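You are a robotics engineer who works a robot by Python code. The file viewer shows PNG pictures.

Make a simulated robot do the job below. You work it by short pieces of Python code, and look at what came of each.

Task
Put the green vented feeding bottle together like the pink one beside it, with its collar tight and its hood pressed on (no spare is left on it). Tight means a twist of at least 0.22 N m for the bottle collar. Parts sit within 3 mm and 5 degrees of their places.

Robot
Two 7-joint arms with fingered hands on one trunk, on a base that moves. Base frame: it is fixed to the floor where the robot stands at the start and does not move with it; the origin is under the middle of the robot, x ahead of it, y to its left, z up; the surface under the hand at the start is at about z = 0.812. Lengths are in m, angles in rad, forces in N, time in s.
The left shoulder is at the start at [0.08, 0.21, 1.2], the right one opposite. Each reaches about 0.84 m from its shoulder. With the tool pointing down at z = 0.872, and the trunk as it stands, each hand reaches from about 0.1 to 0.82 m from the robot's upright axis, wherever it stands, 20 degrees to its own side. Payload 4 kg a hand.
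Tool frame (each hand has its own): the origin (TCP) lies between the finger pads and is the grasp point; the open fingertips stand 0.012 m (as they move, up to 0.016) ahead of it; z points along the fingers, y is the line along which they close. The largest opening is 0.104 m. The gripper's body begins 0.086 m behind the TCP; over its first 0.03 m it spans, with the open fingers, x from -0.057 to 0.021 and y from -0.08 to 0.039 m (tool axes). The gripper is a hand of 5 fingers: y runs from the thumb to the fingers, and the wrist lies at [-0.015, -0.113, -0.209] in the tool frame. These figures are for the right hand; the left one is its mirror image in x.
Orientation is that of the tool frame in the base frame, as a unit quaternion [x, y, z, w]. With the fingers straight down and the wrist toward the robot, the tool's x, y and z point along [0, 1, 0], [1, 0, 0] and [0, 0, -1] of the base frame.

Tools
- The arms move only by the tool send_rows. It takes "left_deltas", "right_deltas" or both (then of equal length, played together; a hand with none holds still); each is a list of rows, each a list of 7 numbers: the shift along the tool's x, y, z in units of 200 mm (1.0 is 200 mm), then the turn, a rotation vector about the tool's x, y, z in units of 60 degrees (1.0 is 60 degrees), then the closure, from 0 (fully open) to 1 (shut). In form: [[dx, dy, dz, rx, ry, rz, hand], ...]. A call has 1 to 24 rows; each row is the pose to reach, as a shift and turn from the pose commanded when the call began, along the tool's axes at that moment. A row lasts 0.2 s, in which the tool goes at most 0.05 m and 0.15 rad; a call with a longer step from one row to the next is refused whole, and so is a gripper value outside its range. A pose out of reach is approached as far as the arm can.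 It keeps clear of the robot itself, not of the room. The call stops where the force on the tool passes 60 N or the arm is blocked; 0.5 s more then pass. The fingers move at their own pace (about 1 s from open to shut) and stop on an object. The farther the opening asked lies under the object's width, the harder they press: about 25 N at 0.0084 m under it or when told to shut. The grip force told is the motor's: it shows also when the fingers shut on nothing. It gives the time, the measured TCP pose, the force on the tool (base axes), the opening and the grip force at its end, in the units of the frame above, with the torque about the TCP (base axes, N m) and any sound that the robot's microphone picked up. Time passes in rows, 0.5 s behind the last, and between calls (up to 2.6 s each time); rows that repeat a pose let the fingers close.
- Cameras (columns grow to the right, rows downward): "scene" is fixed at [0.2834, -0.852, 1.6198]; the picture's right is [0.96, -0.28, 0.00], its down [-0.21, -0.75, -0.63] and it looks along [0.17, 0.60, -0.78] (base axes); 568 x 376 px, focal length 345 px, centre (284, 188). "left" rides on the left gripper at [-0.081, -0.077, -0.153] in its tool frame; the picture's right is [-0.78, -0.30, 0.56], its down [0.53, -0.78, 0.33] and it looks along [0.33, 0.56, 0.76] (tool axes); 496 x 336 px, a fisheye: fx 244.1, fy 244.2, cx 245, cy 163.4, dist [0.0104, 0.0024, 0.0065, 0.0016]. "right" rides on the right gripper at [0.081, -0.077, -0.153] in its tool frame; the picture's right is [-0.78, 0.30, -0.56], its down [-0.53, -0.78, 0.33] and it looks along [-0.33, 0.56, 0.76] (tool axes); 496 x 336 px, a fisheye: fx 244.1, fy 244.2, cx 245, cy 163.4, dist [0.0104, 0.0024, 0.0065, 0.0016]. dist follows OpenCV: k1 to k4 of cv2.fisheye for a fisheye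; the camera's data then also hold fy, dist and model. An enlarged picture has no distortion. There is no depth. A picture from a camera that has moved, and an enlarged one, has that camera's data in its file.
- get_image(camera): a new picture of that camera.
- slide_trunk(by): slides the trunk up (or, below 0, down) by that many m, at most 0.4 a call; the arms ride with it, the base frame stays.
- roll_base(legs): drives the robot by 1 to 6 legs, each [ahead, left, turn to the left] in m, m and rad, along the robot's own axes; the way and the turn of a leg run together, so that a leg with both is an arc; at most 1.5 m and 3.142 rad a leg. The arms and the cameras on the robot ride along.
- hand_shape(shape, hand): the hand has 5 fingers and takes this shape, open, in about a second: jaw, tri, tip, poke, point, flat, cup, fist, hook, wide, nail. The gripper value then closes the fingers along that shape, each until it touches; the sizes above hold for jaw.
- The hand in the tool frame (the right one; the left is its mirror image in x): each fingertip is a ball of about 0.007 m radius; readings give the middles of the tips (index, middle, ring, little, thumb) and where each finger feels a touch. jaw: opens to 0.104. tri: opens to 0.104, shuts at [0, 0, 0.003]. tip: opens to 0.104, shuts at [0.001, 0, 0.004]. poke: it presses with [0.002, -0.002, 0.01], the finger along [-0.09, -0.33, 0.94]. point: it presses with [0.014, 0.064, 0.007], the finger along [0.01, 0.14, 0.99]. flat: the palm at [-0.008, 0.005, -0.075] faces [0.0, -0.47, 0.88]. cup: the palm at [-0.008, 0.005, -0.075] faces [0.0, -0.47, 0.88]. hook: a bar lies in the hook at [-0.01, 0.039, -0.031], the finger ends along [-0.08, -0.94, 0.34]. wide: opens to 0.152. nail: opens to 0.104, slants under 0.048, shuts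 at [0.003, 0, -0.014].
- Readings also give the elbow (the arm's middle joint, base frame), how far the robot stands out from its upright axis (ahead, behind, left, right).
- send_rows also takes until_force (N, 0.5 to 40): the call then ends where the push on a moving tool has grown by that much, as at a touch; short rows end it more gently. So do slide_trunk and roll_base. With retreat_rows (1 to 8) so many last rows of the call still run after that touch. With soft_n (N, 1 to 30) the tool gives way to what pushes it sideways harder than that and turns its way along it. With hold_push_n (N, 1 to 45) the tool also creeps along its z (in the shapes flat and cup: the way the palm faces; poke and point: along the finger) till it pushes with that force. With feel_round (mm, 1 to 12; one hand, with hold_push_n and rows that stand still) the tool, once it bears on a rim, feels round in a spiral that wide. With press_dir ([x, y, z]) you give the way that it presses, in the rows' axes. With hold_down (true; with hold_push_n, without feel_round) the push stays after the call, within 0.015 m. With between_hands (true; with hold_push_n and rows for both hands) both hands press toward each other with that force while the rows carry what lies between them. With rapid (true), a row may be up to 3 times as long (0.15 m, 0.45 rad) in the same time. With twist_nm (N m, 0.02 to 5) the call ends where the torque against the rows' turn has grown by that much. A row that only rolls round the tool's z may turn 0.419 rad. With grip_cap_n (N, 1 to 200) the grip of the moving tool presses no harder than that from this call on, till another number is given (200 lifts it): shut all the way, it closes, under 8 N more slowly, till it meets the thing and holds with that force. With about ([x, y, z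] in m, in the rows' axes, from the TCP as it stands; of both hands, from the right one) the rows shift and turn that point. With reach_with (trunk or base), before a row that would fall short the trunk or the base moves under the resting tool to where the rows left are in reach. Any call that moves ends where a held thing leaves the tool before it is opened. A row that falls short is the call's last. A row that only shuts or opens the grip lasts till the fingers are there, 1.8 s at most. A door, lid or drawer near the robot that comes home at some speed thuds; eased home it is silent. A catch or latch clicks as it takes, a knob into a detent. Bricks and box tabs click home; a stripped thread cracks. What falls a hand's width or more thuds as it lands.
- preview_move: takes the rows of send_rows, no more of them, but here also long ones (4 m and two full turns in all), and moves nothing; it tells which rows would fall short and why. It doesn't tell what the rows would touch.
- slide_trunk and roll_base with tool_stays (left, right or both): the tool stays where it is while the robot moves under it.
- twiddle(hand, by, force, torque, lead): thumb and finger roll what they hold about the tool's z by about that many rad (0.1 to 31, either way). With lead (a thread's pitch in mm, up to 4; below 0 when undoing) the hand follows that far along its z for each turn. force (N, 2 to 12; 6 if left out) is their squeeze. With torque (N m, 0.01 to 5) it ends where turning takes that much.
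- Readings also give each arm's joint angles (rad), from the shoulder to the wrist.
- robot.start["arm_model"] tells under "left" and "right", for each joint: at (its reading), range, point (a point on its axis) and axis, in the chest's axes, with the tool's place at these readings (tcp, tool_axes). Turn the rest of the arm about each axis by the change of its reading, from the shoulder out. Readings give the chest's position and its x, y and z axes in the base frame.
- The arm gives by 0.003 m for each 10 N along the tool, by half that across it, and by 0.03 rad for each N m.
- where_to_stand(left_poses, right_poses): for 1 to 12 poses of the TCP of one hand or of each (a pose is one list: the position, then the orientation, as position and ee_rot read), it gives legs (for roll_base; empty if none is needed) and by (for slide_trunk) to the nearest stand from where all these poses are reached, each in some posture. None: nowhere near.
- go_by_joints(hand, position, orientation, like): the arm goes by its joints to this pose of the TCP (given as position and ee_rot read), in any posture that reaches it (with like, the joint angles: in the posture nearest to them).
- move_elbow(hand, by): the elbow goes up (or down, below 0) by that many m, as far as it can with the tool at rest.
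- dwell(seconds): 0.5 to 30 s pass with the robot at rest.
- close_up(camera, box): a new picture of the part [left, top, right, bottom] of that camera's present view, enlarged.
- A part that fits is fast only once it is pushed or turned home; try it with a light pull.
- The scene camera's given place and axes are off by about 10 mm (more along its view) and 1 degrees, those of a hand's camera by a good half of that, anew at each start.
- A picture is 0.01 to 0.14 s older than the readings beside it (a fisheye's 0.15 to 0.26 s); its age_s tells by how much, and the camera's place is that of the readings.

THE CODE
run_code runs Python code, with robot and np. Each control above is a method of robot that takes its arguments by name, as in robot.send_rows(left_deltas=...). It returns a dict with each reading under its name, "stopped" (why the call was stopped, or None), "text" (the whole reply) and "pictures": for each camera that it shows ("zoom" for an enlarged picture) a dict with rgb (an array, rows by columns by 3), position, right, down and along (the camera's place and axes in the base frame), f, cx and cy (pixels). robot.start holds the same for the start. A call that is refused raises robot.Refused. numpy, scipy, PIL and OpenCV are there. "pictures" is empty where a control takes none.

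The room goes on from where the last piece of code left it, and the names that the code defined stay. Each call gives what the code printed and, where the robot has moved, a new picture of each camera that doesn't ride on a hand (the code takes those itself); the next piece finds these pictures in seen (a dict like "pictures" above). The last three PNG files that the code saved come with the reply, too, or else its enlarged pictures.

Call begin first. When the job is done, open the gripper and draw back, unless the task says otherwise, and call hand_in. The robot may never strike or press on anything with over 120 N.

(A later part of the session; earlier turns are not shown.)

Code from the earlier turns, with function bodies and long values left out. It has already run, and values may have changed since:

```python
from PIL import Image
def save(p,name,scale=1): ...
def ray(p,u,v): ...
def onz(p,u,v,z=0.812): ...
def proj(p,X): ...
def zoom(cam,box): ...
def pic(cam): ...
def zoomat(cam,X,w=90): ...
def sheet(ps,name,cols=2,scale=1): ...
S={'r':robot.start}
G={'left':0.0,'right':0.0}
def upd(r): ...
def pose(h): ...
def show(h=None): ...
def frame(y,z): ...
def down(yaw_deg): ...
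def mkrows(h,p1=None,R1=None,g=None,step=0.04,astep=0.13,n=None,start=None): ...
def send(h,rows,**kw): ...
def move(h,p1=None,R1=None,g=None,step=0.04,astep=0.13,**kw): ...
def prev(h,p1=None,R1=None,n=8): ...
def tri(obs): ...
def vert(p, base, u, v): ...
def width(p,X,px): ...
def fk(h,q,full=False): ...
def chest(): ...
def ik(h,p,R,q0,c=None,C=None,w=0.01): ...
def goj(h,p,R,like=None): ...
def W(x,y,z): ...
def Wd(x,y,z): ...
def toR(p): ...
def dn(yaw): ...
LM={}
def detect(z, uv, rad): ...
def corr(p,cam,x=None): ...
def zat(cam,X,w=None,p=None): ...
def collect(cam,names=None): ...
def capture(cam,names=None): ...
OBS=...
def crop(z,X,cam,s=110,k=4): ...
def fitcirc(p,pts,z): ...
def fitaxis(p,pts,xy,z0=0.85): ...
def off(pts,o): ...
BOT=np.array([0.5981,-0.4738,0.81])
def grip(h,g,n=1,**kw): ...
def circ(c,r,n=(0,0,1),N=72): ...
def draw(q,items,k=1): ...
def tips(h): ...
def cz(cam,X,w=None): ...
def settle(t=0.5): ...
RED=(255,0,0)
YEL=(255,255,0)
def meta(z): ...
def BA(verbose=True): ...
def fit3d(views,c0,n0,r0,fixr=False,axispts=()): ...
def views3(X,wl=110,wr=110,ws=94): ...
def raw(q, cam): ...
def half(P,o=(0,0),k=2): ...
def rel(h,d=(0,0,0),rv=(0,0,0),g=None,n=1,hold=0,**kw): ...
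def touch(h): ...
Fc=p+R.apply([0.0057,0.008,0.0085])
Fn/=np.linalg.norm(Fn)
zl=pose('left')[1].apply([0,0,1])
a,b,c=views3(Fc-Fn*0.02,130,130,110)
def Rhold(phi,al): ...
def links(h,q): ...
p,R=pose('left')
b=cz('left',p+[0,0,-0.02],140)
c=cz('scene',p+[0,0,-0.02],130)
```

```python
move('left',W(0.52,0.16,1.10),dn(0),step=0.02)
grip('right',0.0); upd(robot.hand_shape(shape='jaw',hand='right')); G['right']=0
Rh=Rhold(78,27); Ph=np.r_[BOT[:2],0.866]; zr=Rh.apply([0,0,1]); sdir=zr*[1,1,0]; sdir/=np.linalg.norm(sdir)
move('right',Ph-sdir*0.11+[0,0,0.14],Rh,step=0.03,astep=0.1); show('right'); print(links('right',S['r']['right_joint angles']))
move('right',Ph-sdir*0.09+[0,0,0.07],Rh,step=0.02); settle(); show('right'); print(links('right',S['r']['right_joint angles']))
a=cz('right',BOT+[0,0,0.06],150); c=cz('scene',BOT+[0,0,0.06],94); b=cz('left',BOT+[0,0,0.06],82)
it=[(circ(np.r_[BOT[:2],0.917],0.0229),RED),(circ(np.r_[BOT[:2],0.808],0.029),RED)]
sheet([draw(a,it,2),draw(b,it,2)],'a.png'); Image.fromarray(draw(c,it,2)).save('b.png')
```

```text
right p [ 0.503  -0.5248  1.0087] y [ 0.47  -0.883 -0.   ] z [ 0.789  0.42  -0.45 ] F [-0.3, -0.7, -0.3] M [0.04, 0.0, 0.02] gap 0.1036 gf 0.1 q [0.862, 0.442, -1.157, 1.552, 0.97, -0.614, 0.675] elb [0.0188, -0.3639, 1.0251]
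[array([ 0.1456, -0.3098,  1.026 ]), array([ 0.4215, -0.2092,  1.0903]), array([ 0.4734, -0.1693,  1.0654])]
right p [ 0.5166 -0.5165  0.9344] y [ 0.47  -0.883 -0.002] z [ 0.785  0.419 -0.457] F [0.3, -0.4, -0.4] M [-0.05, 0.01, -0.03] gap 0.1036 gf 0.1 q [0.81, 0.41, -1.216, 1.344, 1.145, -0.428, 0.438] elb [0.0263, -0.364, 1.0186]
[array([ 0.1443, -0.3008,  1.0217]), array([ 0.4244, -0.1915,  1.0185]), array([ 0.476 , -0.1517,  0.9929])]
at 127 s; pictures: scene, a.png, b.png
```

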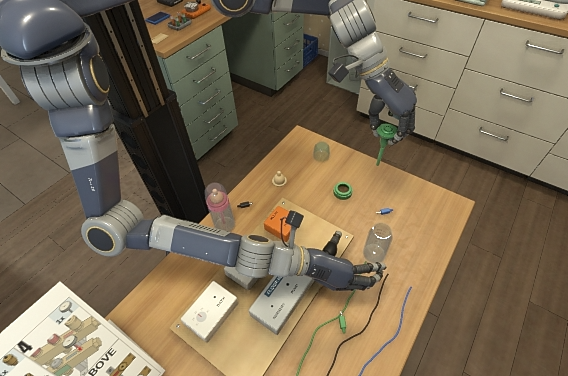

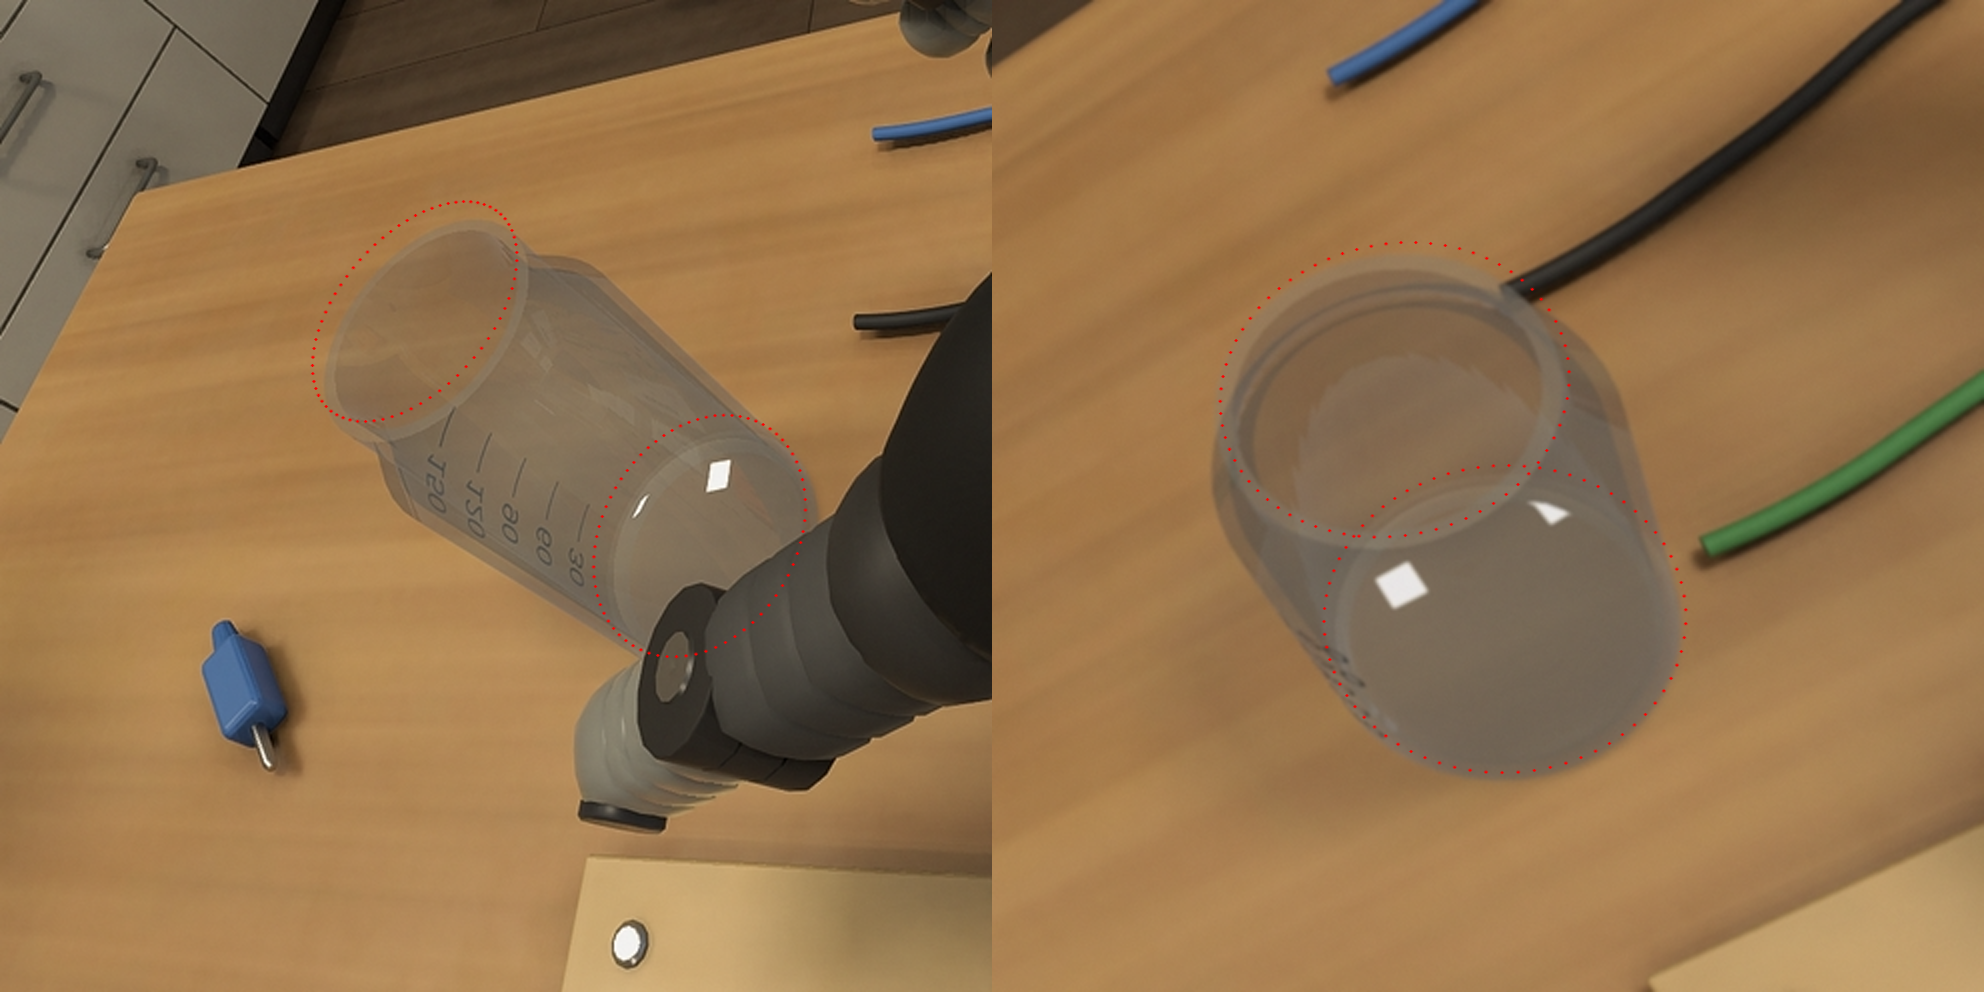

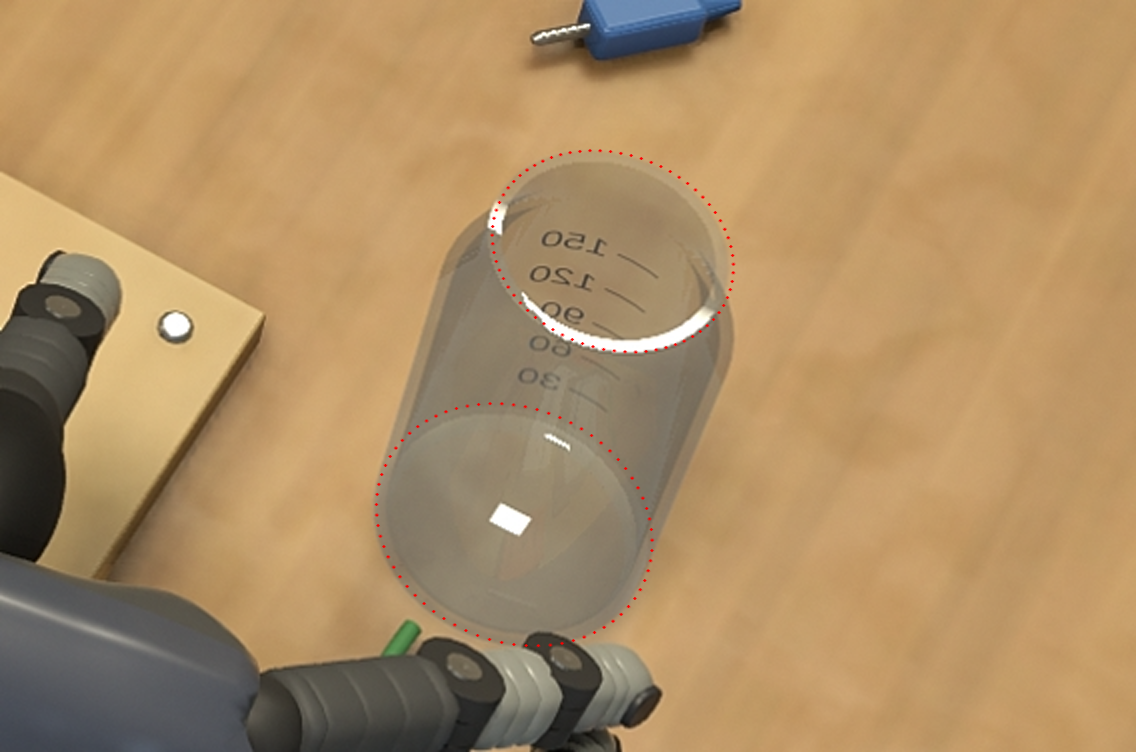

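```python
def addcirc(name,cam,q,pts,z):
    c_,r_,e=fitcirc(q,pts,z); uv=proj(q,c_)[0]; OBS.append((cam,name,raw(q,cam),uv)); print(name,cam,c_,r_,e)
    LM.setdefault(name,c_)
addcirc('rim','right',a,half([(324,390),(350,312),(400,258),(478,220),(520,240),(528,290),(495,365),(440,418),(378,439),(338,425)]),0.915)
addcirc('rim','left',b,half([(1224,420),(1250,330),(1320,272),(1410,253),(1500,280),(1555,340),(1567,400),(1540,470),(1470,528),(1380,548),(1290,525),(1240,475)],(992,0)),0.915)
addcirc('rim','scene',c,half([(488,228),(515,178),(590,150),(660,168),(715,215),(729,270),(710,320),(635,353),(560,335)]),0.915)
o1,c1=collect('right',['sFL','sNL','relay','fb']); o2,c2=collect('left',['sFL','sNL','relay','fb','fp','fn'])
sheet(c1+c2,'a.png',cols=10); print([(o[0],o[1]) for o in o1+o2])
OBS.append(('right','sFL',raw(a,'right'),np.array([630,944])/2))
OBS+=o2
BA()
```

```text
rim right [ 0.5937 -0.473   0.915 ] 0.02231132456842844 0.0011138408573157302
rim left [ 0.5983 -0.4729  0.915 ] 0.0228252386320947 0.00036531904292116946
rim scene [ 0.5984 -0.4726  0.915 ] 0.023013671147863932 0.00023605124856789644
[('right', 'sFL'), ('left', 'sFL'), ('left', 'sNL'), ('left', 'relay'), ('left', 'fb')]
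left [-4.424   0.4648  4.6015] [ 0.2901  0.4451 -0.7367]
right [ 2.8522 -1.1677  1.4766] [0.3639 0.0146 0.3656]
scene [-11.093   -9.1888  15.8798] [ 0.2858 -1.4567  0.7997]
relay [ 0.3882 -0.3313  0.8498] [ 0.3525 -0.0074] r0.1 s0.1 l0.3 l0.3 l0.7 l0.0 l0.3 l1.2
nurs [ 0.2977 -0.4006  0.8502] [ 0.3472 -0.1213] r0.1 r0.4 r0.1 r0.2 r0.5 r0.1 r0.1 r0.3 s0.3 l0.2 l0.2 l0.4 l0.2
fb [ 0.4025 -0.4712  0.85  ] [ 0.4687 -0.0866] r0.2 r0.3 r0.1 r0.2 r0.6 r0.1 r0.2 r0.1 s0.2 l0.1 l0.2 l0.4 l0.1 l0.2 l0.9
fp [ 0.3546 -0.5106  0.8505] [ 0.468  -0.1486] r0.1 r0.0 r0.1 r0.0 r0.5 r0.3 r0.1 r0.1 r0.1 s0.2 l0.1 l0.2 l0.2 l0.1 l0.0
fn [ 0.3066 -0.5499  0.8509] [ 0.4672 -0.2107] r0.2 r0.2 r0.3 r0.3 r0.2 r0.2 r0.1 s0.1 l0.2 l0.2 l0.1 l0.2 l0.2
sFL [ 0.5453 -0.4118  0.8134] [0.5152 0.0608] r0.3 r0.2 r0.2 r0.2 r0.1 r0.1 r0.1 s0.2 l0.3 l0.1 l0.2 l0.0 l0.2 r0.3 l0.5
sFR [ 0.2209 -0.678   0.8167] [ 0.5099 -0.3587] r0.4 r0.3 r0.2 r0.6 r0.2 r0.2 l0.7 l0.6
bath [ 0.186  -0.4928  0.8507] [ 0.3458 -0.2662] r0.2 r0.1 s0.1
sNR [ 0.091  -0.5206  0.8157] [ 0.3059 -0.3567] r0.0 r0.0
sNL [ 0.4151 -0.2529  0.8117] [0.3098 0.0637] s0.2 l0.4 l0.3 l0.3 l0.7 l15.3
vent [ 0.3751 -0.6697  0.8049] [ 0.6029 -0.2354] r0.0 s0.0
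venttip [ 0.375  -0.6699  0.9088] [ 0.603  -0.2357] r0.1 s0.1
rim [ 0.598  -0.4727  0.9144] [0.5958 0.062 ] r0.1 l0.2 s0.2
fix [0.5058 0.0615 2.248  0.7424 1.03   2.2027 0.8686 0.1358 1.2638 1.3707 1.0409 1.1431 0.8887 0.6035]
at 127 s; pictures: a.png
```

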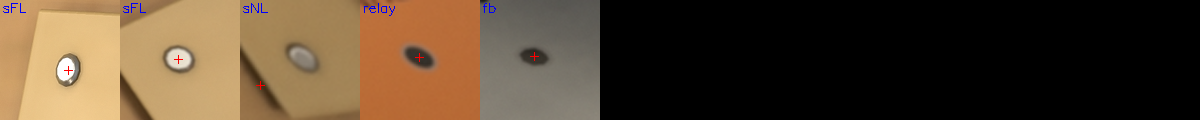

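```python
OBS=[o for o in OBS if not(o is o2[1])]; BA(False)
BOT=np.array([0.5978,-0.4727,0.803]); RIM=np.array([0.5978,-0.4727,0.9144])
Ph=np.r_[BOT[:2],0.869]+sdir*0.002
move('right',Ph-sdir*0.045+[0,0,0.03],Rh,step=0.012,until_force=4); show('right')
move('right',Ph,Rh,step=0.01,until_force=4); settle(); show('right'); print(links('right',S['r']['right_joint angles']),touch('right'))
a=cz('right',BOT+[0,0,0.07],190); c=cz('scene',BOT+[0,0,0.06],130); b=cz('left',BOT+[0,0,0.06],120)
it=[(circ(RIM,0.0229),RED),(circ(np.r_[BOT[:2],0.867],0.029),RED),(tips('right'),YEL)]
sheet([draw(a,it,2),draw(b,it,2)],'a.png'); Image.fromarray(draw(c,it,2)).save('b.png')
```

```text
right p [ 0.5605 -0.4935  0.8978] y [ 0.472 -0.882  0.003] z [ 0.786  0.419 -0.454] F [0.1, -0.5, 0.1] M [0.04, 0.01, 0.01] gap 0.1036 gf 0.0 q [0.569, 0.456, -1.189, 1.154, 1.251, -0.227, 0.398] elb [0.0549, -0.377, 1.028]
right p [ 0.6001 -0.4714  0.8685] y [ 0.47  -0.882  0.   ] z [ 0.785  0.418 -0.458] F [-0.6, -0.4, 0.7] M [-0.02, -0.01, -0.01] gap 0.1036 gf 0.1 q [0.325, 0.518, -1.15, 0.96, 1.604, -0.072, 0.141] elb [0.0936, -0.3897, 1.0337]
[array([ 0.2083, -0.2681,  1.0349]), array([ 0.443 , -0.0999,  0.9512]), array([ 0.4947, -0.06  ,  0.9257])] None
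at 133 s; pictures: scene, a.png, b.png
```

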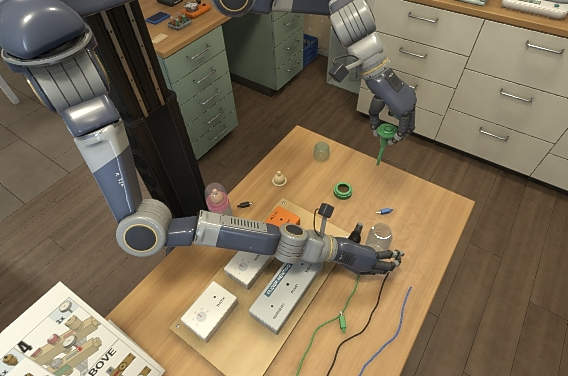

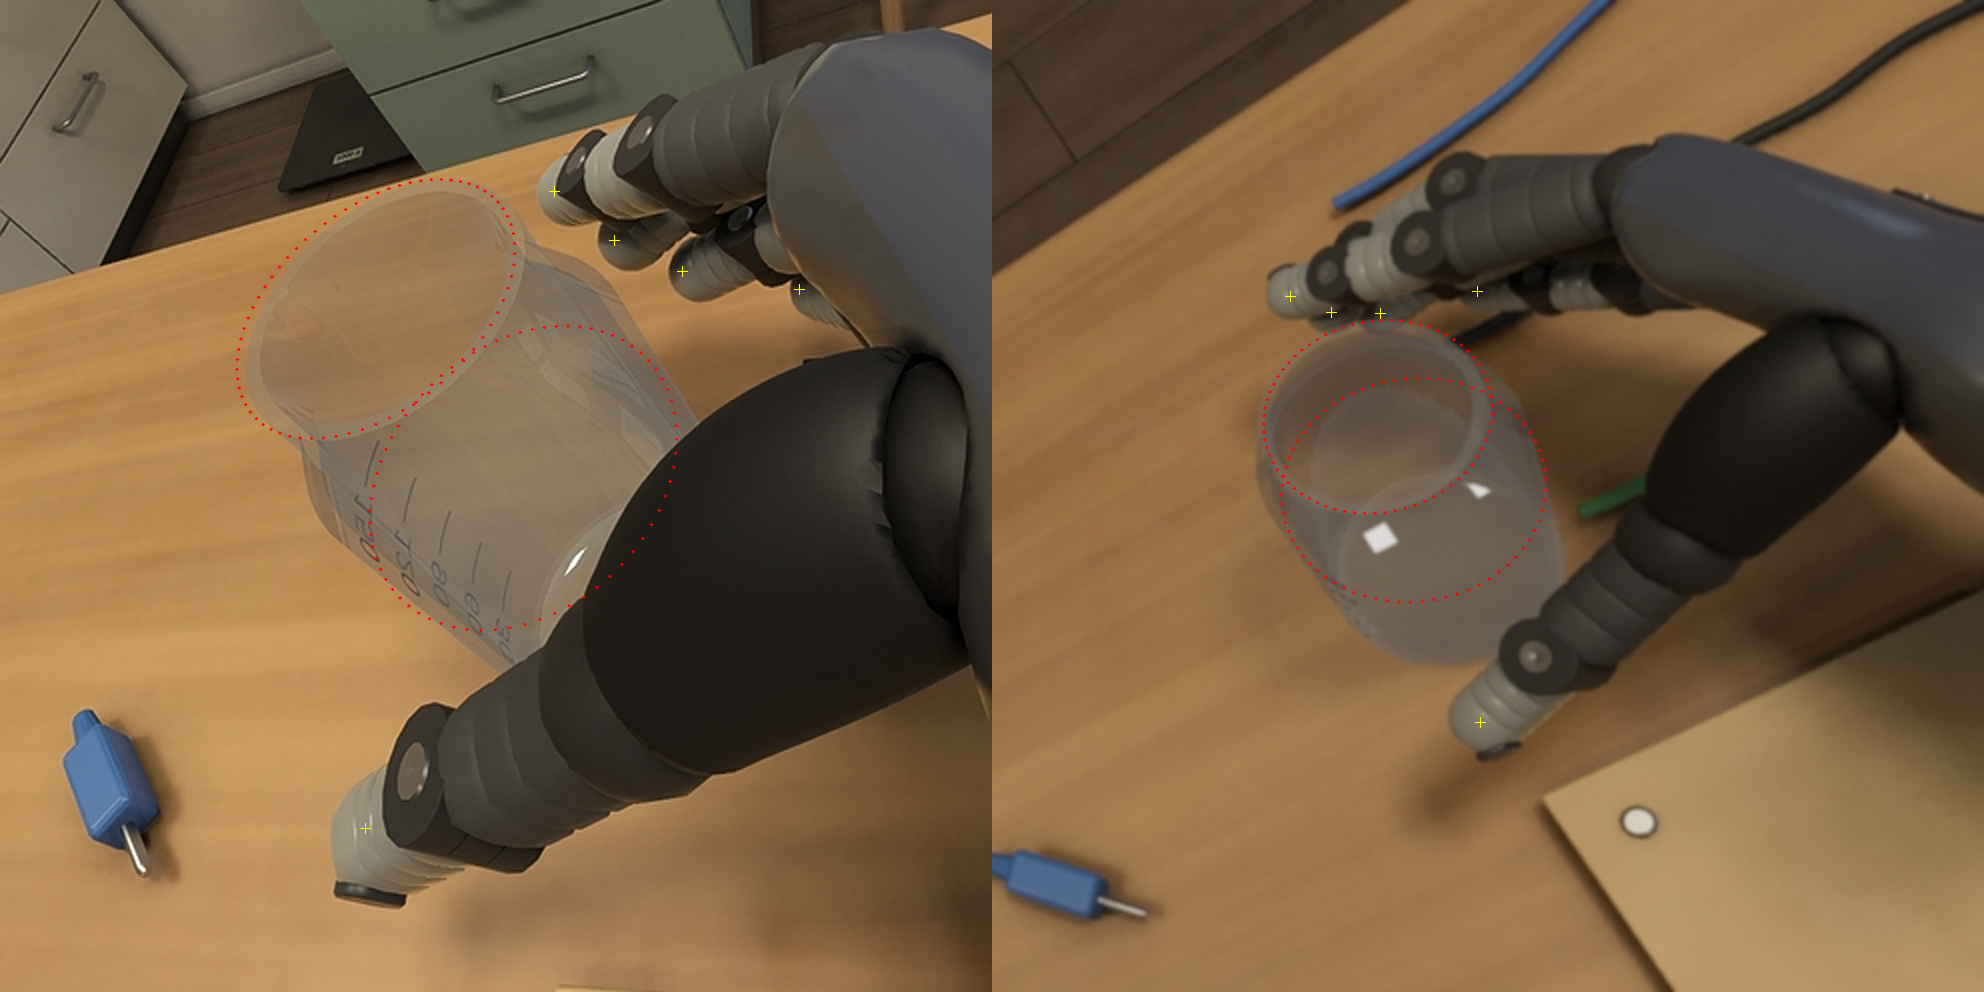

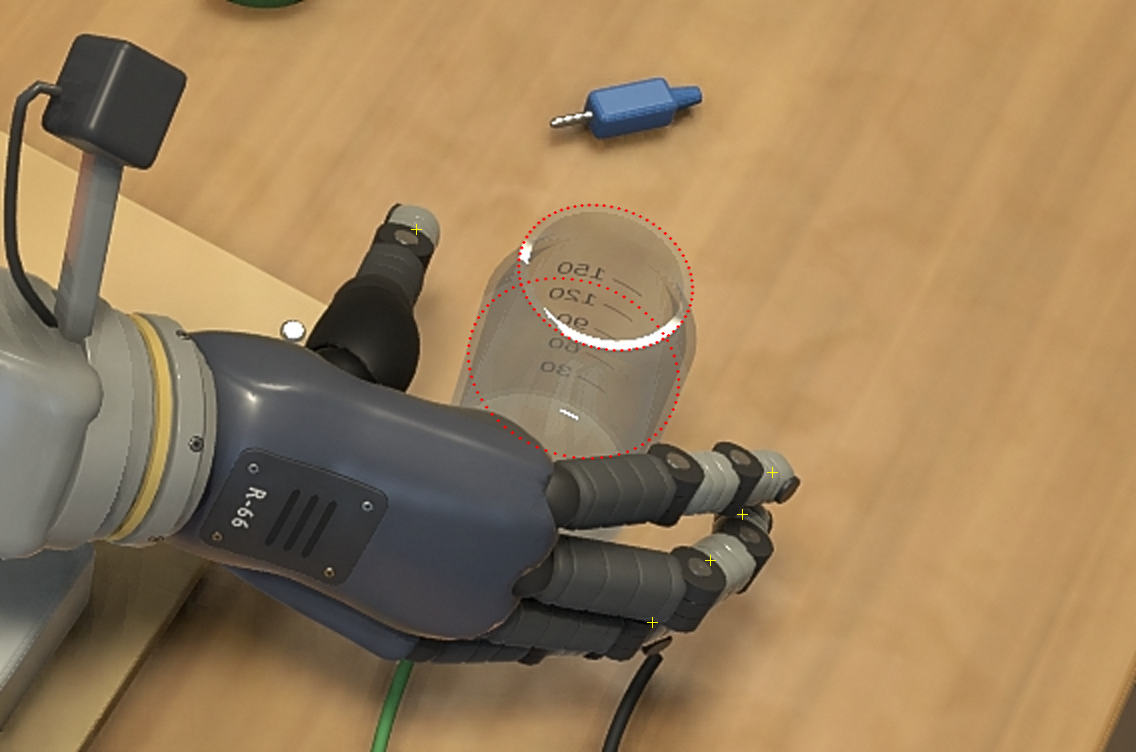

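```python
send('right',[[0,0,0,0,0,0,g] for g in (0.2,0.33,0.38,0.42,0.46,0.5,0.53,0.53)],grip_cap_n=7); r=settle(1.0); show('right'); print(touch('right'),r['right_fingertips'],r['right_mean force'])
a=cz('right',BOT+[0,0,0.07],190); c=cz('scene',BOT+[0,0,0.09],94); b=cz('left',BOT+[0,0,0.06],100)
it=[(circ(RIM,0.0229),RED),(circ(np.r_[BOT[:2],0.806],0.029),RED)]
sheet([draw(a,it,2),draw(b,it,2)],'a.png'); Image.fromarray(draw(c,it,2)).save('b.png')
```

```text
right p [ 0.6    -0.4715  0.8685] y [ 0.47  -0.882  0.   ] z [ 0.785  0.418 -0.458] F [-0.1, 0.2, 1.0] M [0.01, 0.01, 0.0] gap 0.0527 gf 6.7 q [0.325, 0.52, -1.15, 0.96, 1.604, -0.072, 0.143] elb [0.0936, -0.3897, 1.0337]
[[0.0057, 0.029, 0.0028], [-0.0106, 0.0301, 0.0033], [-0.0258, 0.0289, 0.0021], None, [-0.0017, -0.0277, 0.0006]] [[0.0053, 0.0339, 0.004], [-0.0107, 0.0358, 0.0037], [-0.0266, 0.0339, 0.0002], [-0.0423, 0.0319, -0.0118], [-0.0001, -0.032, 0.0036]] [-0.45, 0.25, 0.12]
at 137 s; pictures: scene, a.png, b.png
```

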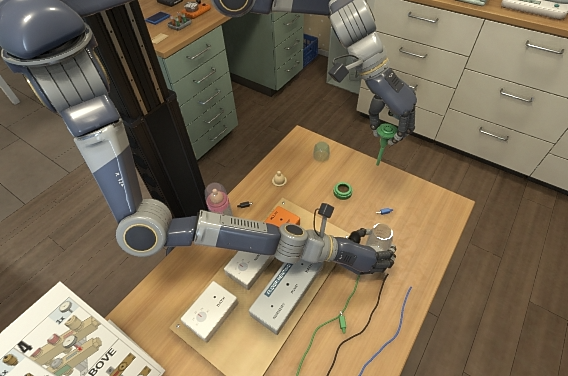

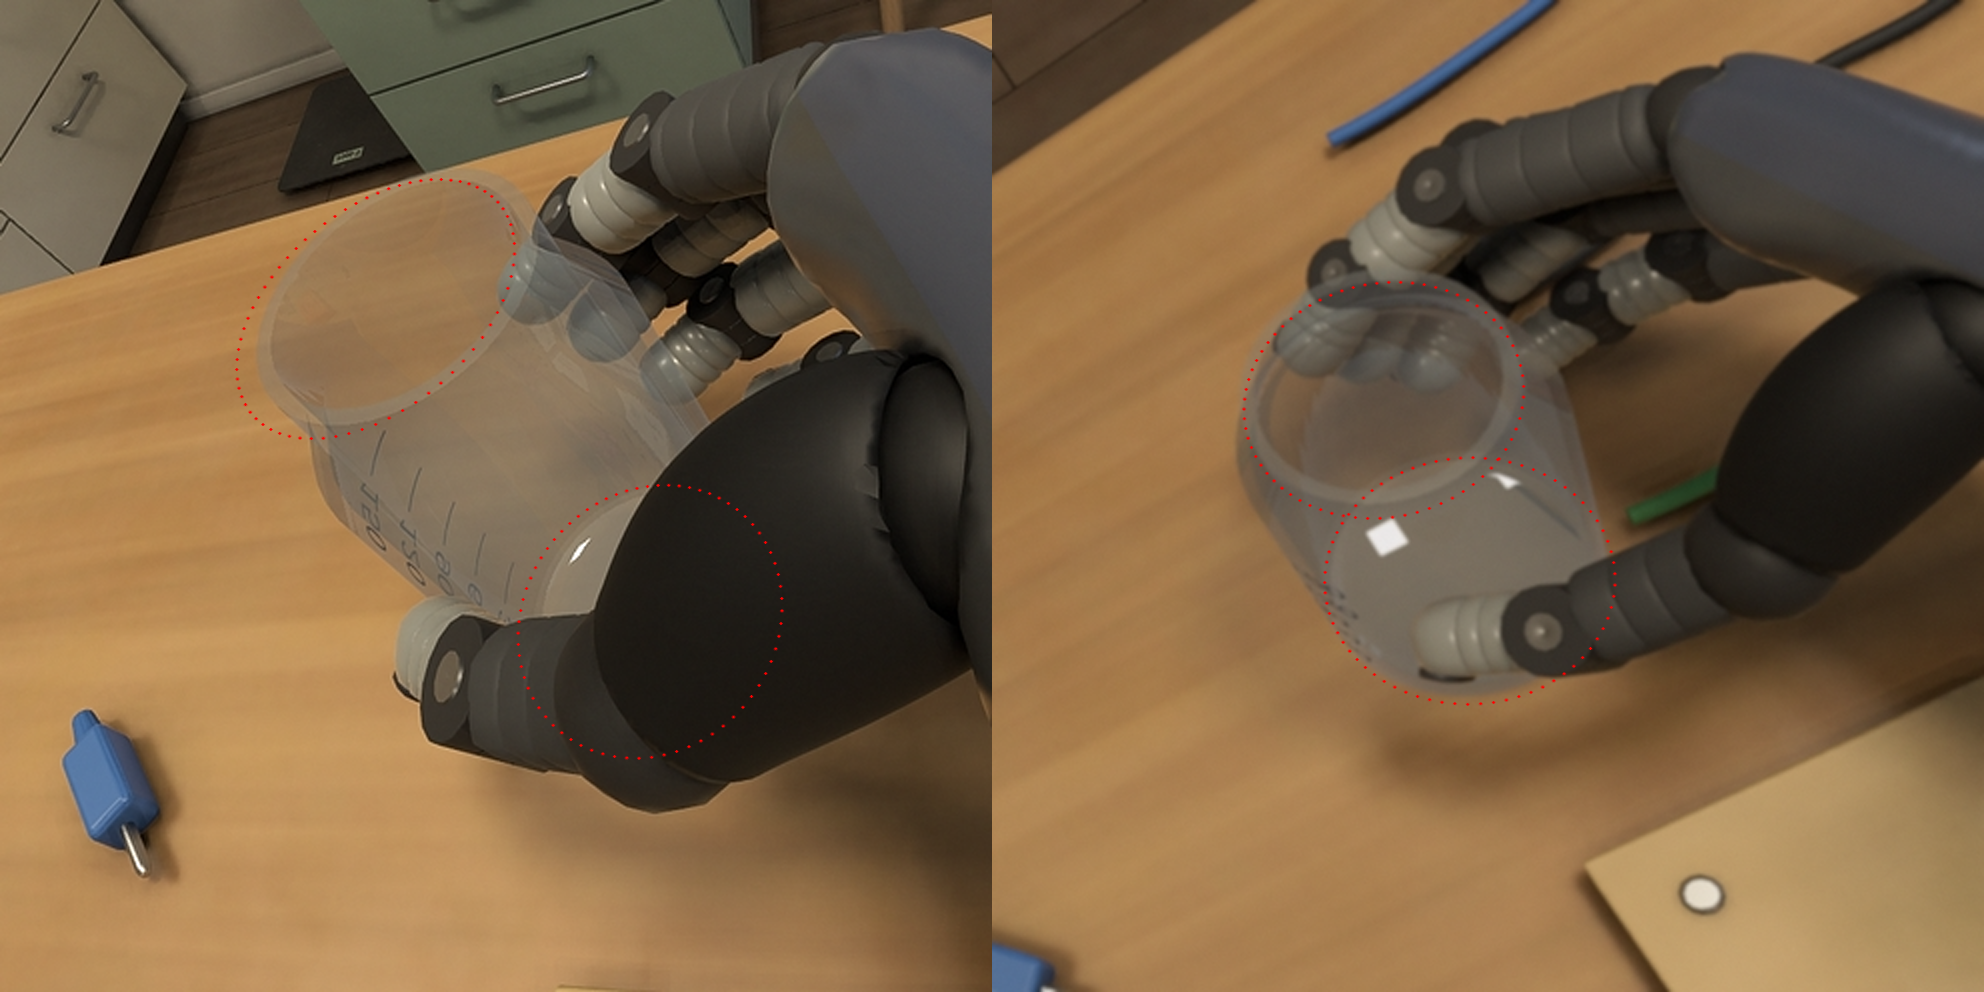

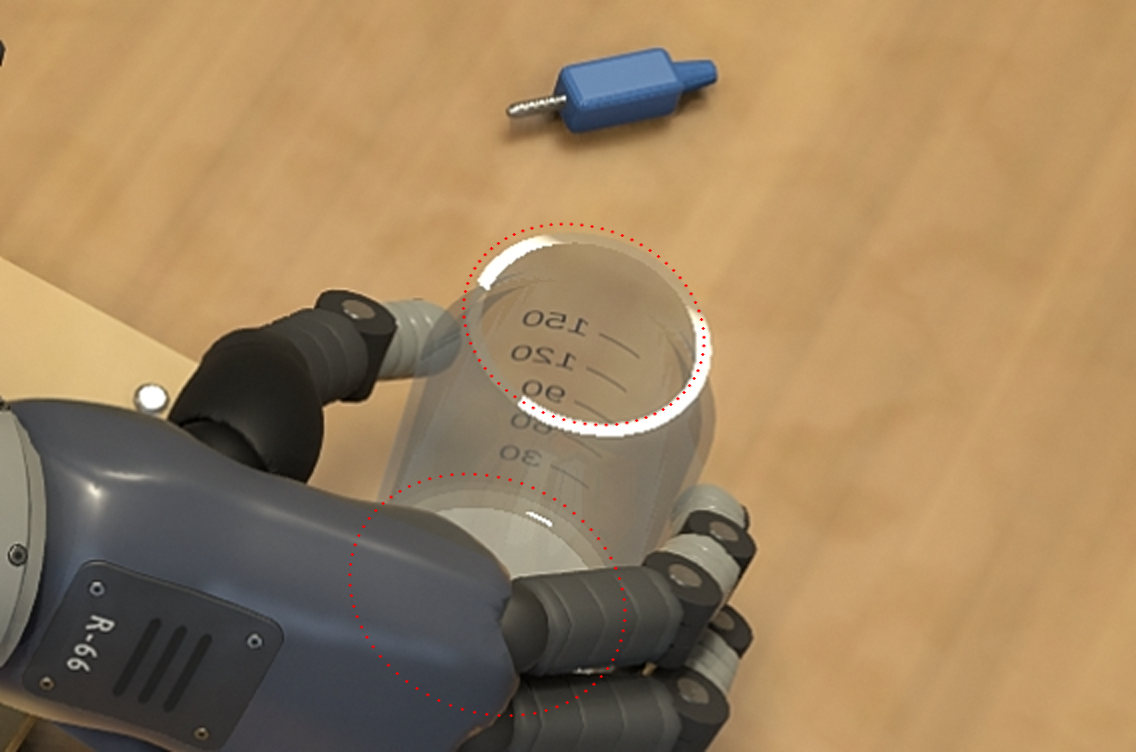

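```python
ra=half([(258,345),(280,270),(345,205),(450,170),(505,180),(533,235),(515,315),(450,385),(350,424),(285,410)])
rb=half([(1243,390),(1265,325),(1320,283),(1390,269),(1465,285),(1510,335),(1519,380),(1495,450),(1440,492),(1370,503),(1295,485),(1255,440)],(992,0))
rc=half([(472,310),(497,260),(575,233),(645,252),(697,300),(712,355),(690,405),(610,437),(530,415)])
for q,pts in ((a,ra),(b,rb),(c,rc)): print(fitcirc(q,pts,0.9144))
print(fit3d([(a,ra),(b,rb),(c,rc)],RIM,[0,0,1],0.0229))
RIM=(fitcirc(b,rb,0.9144)[0]+fitcirc(c,rc,0.9144)[0])/2; print(RIM)
move('left',RIM+[0,0,0.16],dn(-10),step=0.02); 
move('left',RIM+[0,0,0.11],dn(-10),step=0.015); settle(); show('left'); print(touch('left'))
X=RIM+[0,0,0.06]
a=cz('right',X,220); c=cz('scene',X,130); b=cz('left',X+[0,0,0.03],150)
it=[(circ(RIM,0.0229),RED),(RIM+np.outer([0,0.02,0.05,0.08,0.12],[0,0,1]),YEL)]
sheet([draw(a,it,2),draw(b,it,2)],'a.png'); Image.fromarray(draw(c,it,2)).save('b.png')
```

```text
(array([ 0.5967, -0.4757,  0.9144]), np.float64(0.02319444458382785), np.float64(0.0008712365283062504))
(array([ 0.5986, -0.4754,  0.9144]), np.float64(0.023032271150266567), np.float64(0.0005831937188979334))
(array([ 0.5981, -0.4753,  0.9144]), np.float64(0.023042314886420605), np.float64(0.00028477181841802396))
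(array([ 0.5984, -0.4756,  0.9136]), array([-0.0424,  0.0081,  0.9991]), np.float64(0.022912054653992098), array([ 0.9748,  0.2674,  0.352 ,  0.4799, -0.5885, -0.4337, -0.7554, -0.4253,  0.1437,  0.4629, -0.1448, -0.732 , -0.5351, -0.0643, -0.2591,
        0.4437,  0.7105,  0.209 , -0.0683,  0.3586, -0.2482,  0.08  , -0.0842, -0.8205, -0.7836, -0.2633,  0.1338,  0.3131,  0.4522,  0.4688,
        0.4107,  0.0001]))
[ 0.5984 -0.4754  0.9144]
left p [ 0.5981 -0.4765  1.026 ] y [ 0.5   -0.866  0.006] z [ 0.002 -0.006 -1.   ] F [0.2, -0.2, -0.2] M [-0.01, 0.01, 0.02] gap 0.0192 gf 2.5 q [0.433, 1.255, -1.431, 1.426, 0.761, -1.201, 0.85] elb [0.6483, -0.0849, 1.2032]
[[-0.0076, 0.0232, -0.0135], [0.0061, 0.0139, -0.0009], None, None, [0.0008, -0.02, -0.0137]]
at 141 s; pictures: scene, a.png, b.png
```

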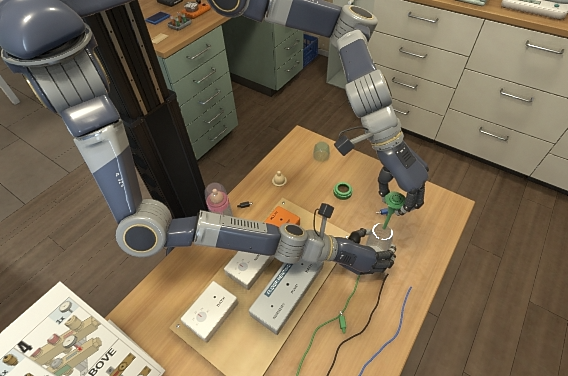

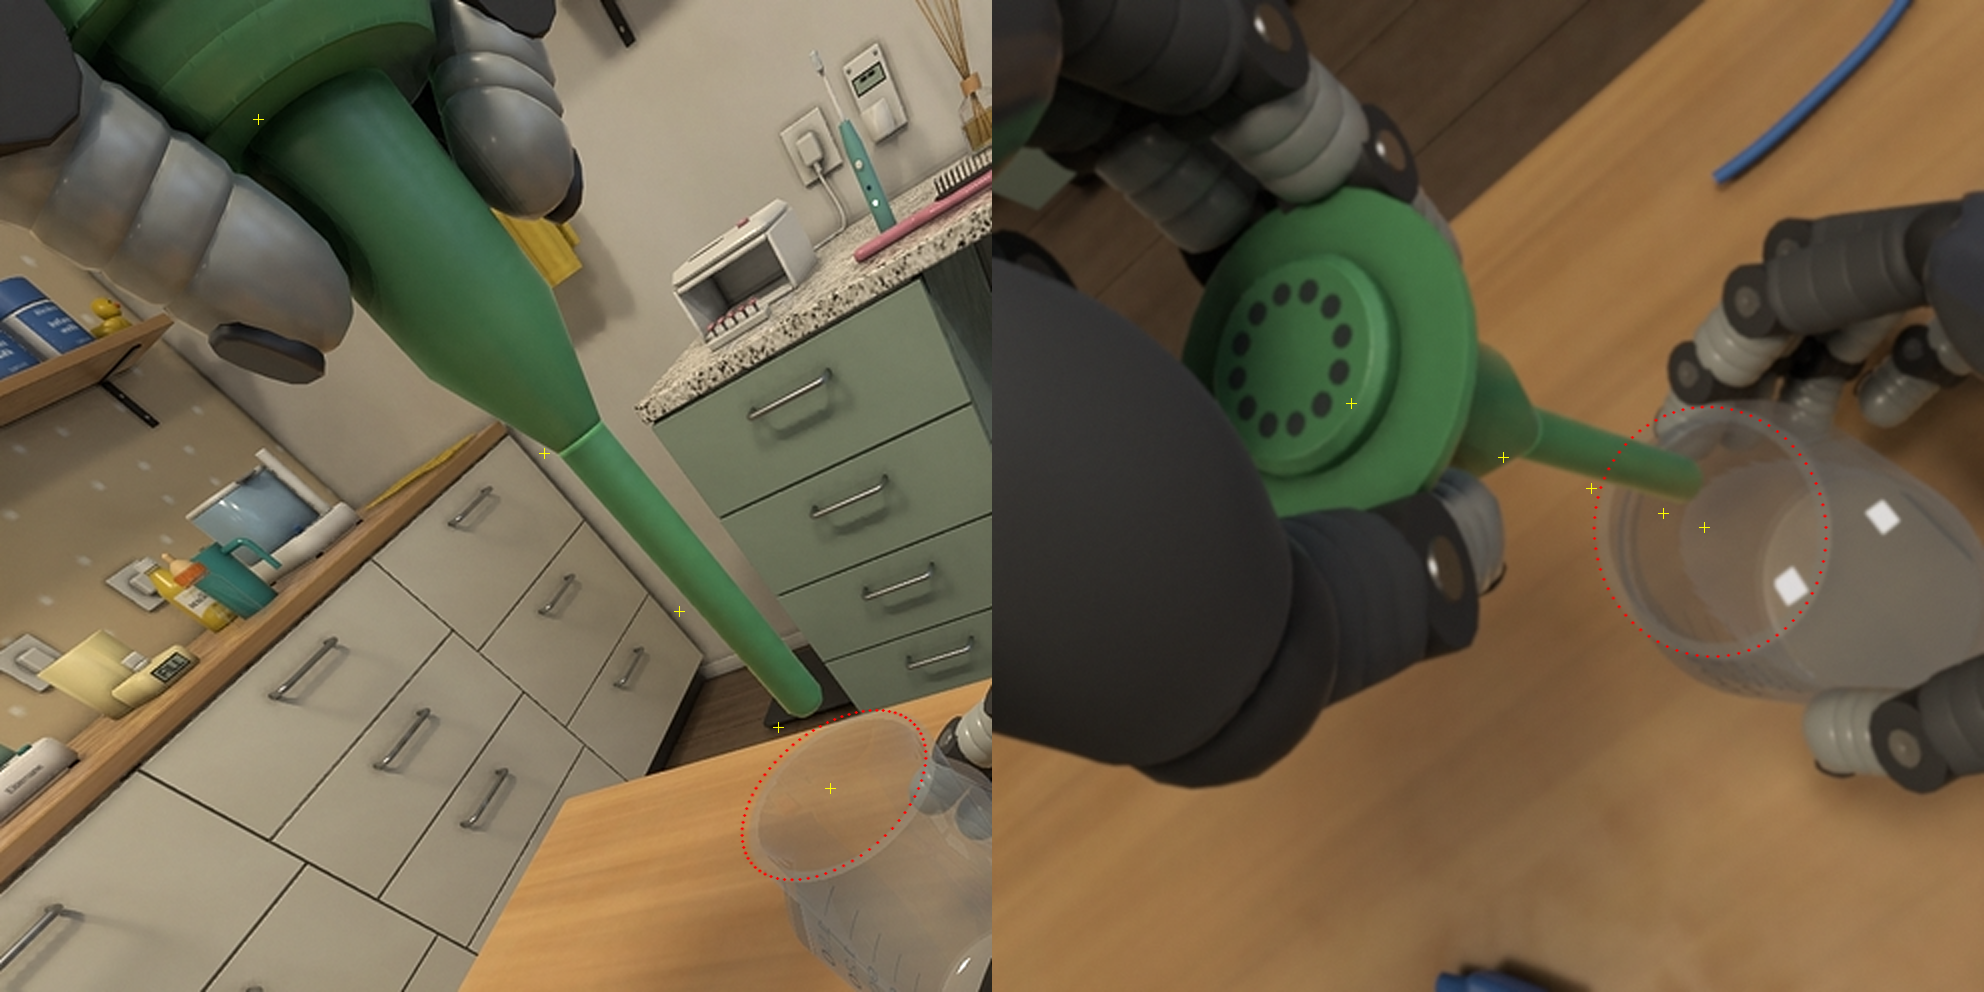

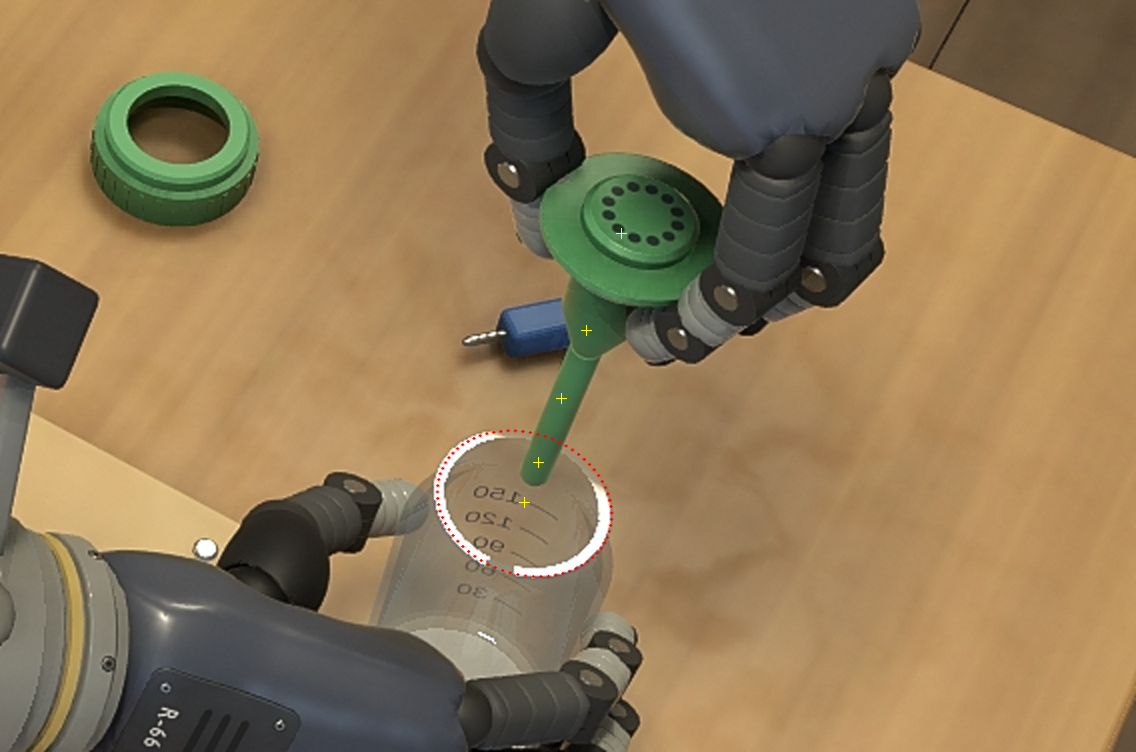

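```python
p,R=pose('left')
tipv,e=tri([(a,804/2,702/2),(b,(1690-992)/2,478/2),(c,534/2,474/2)]); print('tip',tipv-RIM,e,R.inv().apply(tipv-p))
neck,e=tri([(a,580/2,438/2),(b,(1528-992)/2,430/2),(c,585/2,347/2)]); print('neck',neck-RIM,e,R.inv().apply(neck-p))
hub,e=tri([(b,(1288-992)/2,357/2),(c,643/2,212/2)]); print('hub',hub-RIM,e,R.inv().apply(hub-p))
n=(hub-tipv); print(np.linalg.norm(n),n/np.linalg.norm(n))
```

```text
tip [-0.0056 -0.0057  0.024 ] [0.0005 0.0005 0.0009] [-0.0068  0.0008  0.0877]
neck [-0.0028 -0.0044  0.0793] [0.0005 0.0003 0.0006] [-0.0038  0.0014  0.0323]
hub [ 0.0011 -0.0032  0.1323] [0.0002 0.0002] [ 0.0001  0.0026 -0.0207]
0.10857887943498565 [0.0619 0.0238 0.9978]
at 141 s; pictures: none, as the robot has not moved
```

```python
Rv=dn(-10); offv=Rv.apply([0,0.0015,0])
move('left',RIM-offv+[0,0,0.05],Rv,step=0.01); 
move('left',RIM-offv+[0,0,0.015],Rv,step=0.005,until_force=2); settle(); show(); print(touch('left'),pose('left')[0]-RIM)
def look3(X,it=(),wa=150,wb=130,wc=94,k=1.5,name='a.png'):
    a=cz('right',X,wa); c=cz('scene',X,wc); b=cz('left',X,wb)
    ims=[draw(q,it,1) for q in (a,b,c) if q is not None]
    W_=sum(i.shape[1] for i in ims); Sx=np.zeros((496,W_,3),np.uint8); x=0
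    for i in ims: Sx[:i.shape[0],x:x+i.shape[1]]=i; x+=i.shape[1]
    Image.fromarray(Sx).resize((int(W_*1.25),620),Image.LANCZOS).save(name)
    return a,b,c
a,b,c=look3(RIM+[0,0,0.012],[(circ(RIM,0.0229,N=36),RED)])
```

```text
left p [ 0.5995 -0.4727  0.9278] y [ 0.496 -0.868 -0.001] z [-0.002 -0.001 -1.   ] F [-0.4, -0.3, 0.1] M [0.03, 0.04, 0.02] gap 0.0192 gf 2.8 q [0.438, 1.089, -1.553, 1.318, 0.609, -1.011, 0.89] elb [0.6311, -0.0741, 1.1618]
right p [ 0.5986 -0.4708  0.8672] y [ 0.473 -0.881  0.001] z [ 0.785  0.421 -0.454] F [-0.3, -0.2, 0.5] M [0.0, 0.02, 0.01] gap 0.0524 gf 6.7 q [0.325, 0.52, -1.152, 0.958, 1.623, -0.072, 0.126] elb [0.0948, -0.3899, 1.0334]
[[-0.0084, 0.0232, -0.0127], [0.0074, 0.0146, -0.0012], None, None, [-0.0006, -0.0204, -0.0127]] [0.0011 0.0027 0.0134]
at 146 s; pictures: scene, a.png
```

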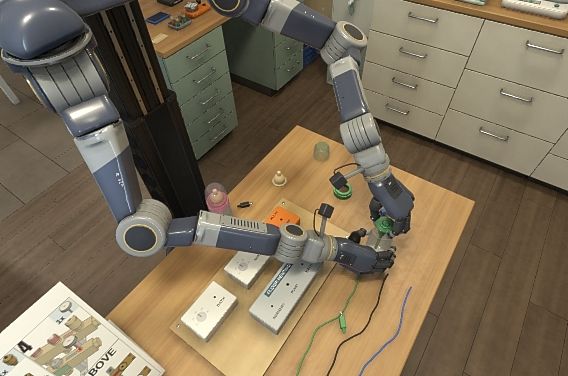

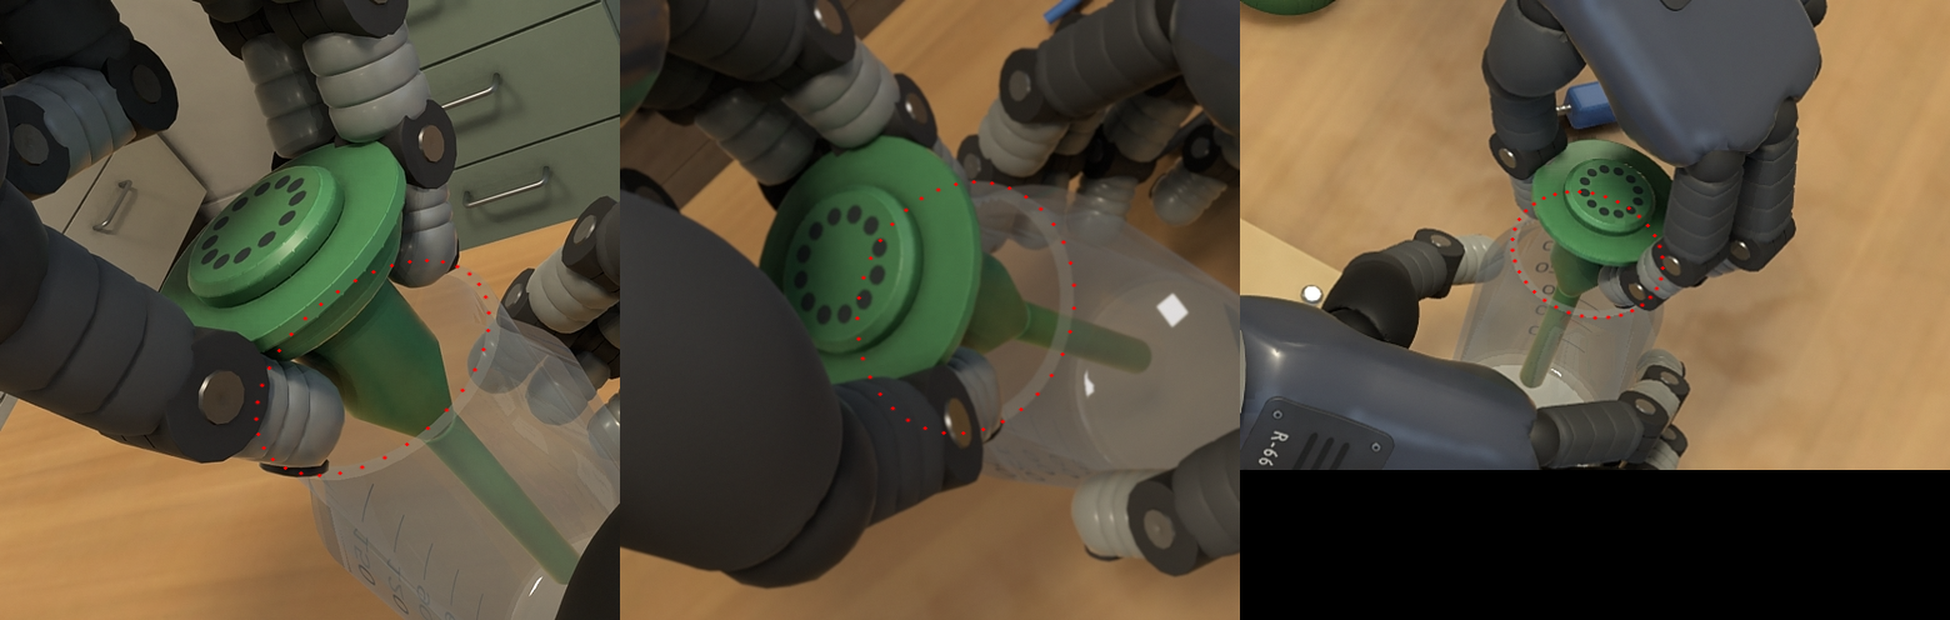

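```python
def wrel(h,d,**kw):
    p,R=pose(h); return rel(h,R.inv().apply(d),**kw)
wrel('left',[-0.001,-0.001,0])
send('left',[[0,0,0,0,0,0,g] for g in (0.78,0.76,0.74,0.72)]); settle(); show('left'); print(touch('left'),pose('left')[0]-RIM)
a,b,c=look3(RIM+[0,0,0.012],[(circ(RIM,0.0229,N=36),RED)])
```

```text
left p [ 0.596  -0.4746  0.9282] y [ 0.504 -0.864  0.   ] z [ 0.  0. -1.] F [-0.2, -1.1, -0.3] M [0.01, 0.03, -0.04] gap 0.0284 gf 0.1 q [0.431, 1.087, -1.55, 1.316, 0.602, -1.018, 0.901] elb [0.6295, -0.0755, 1.1606]
None [-0.0024  0.0008  0.0138]
at 148 s; pictures: scene, a.png
```

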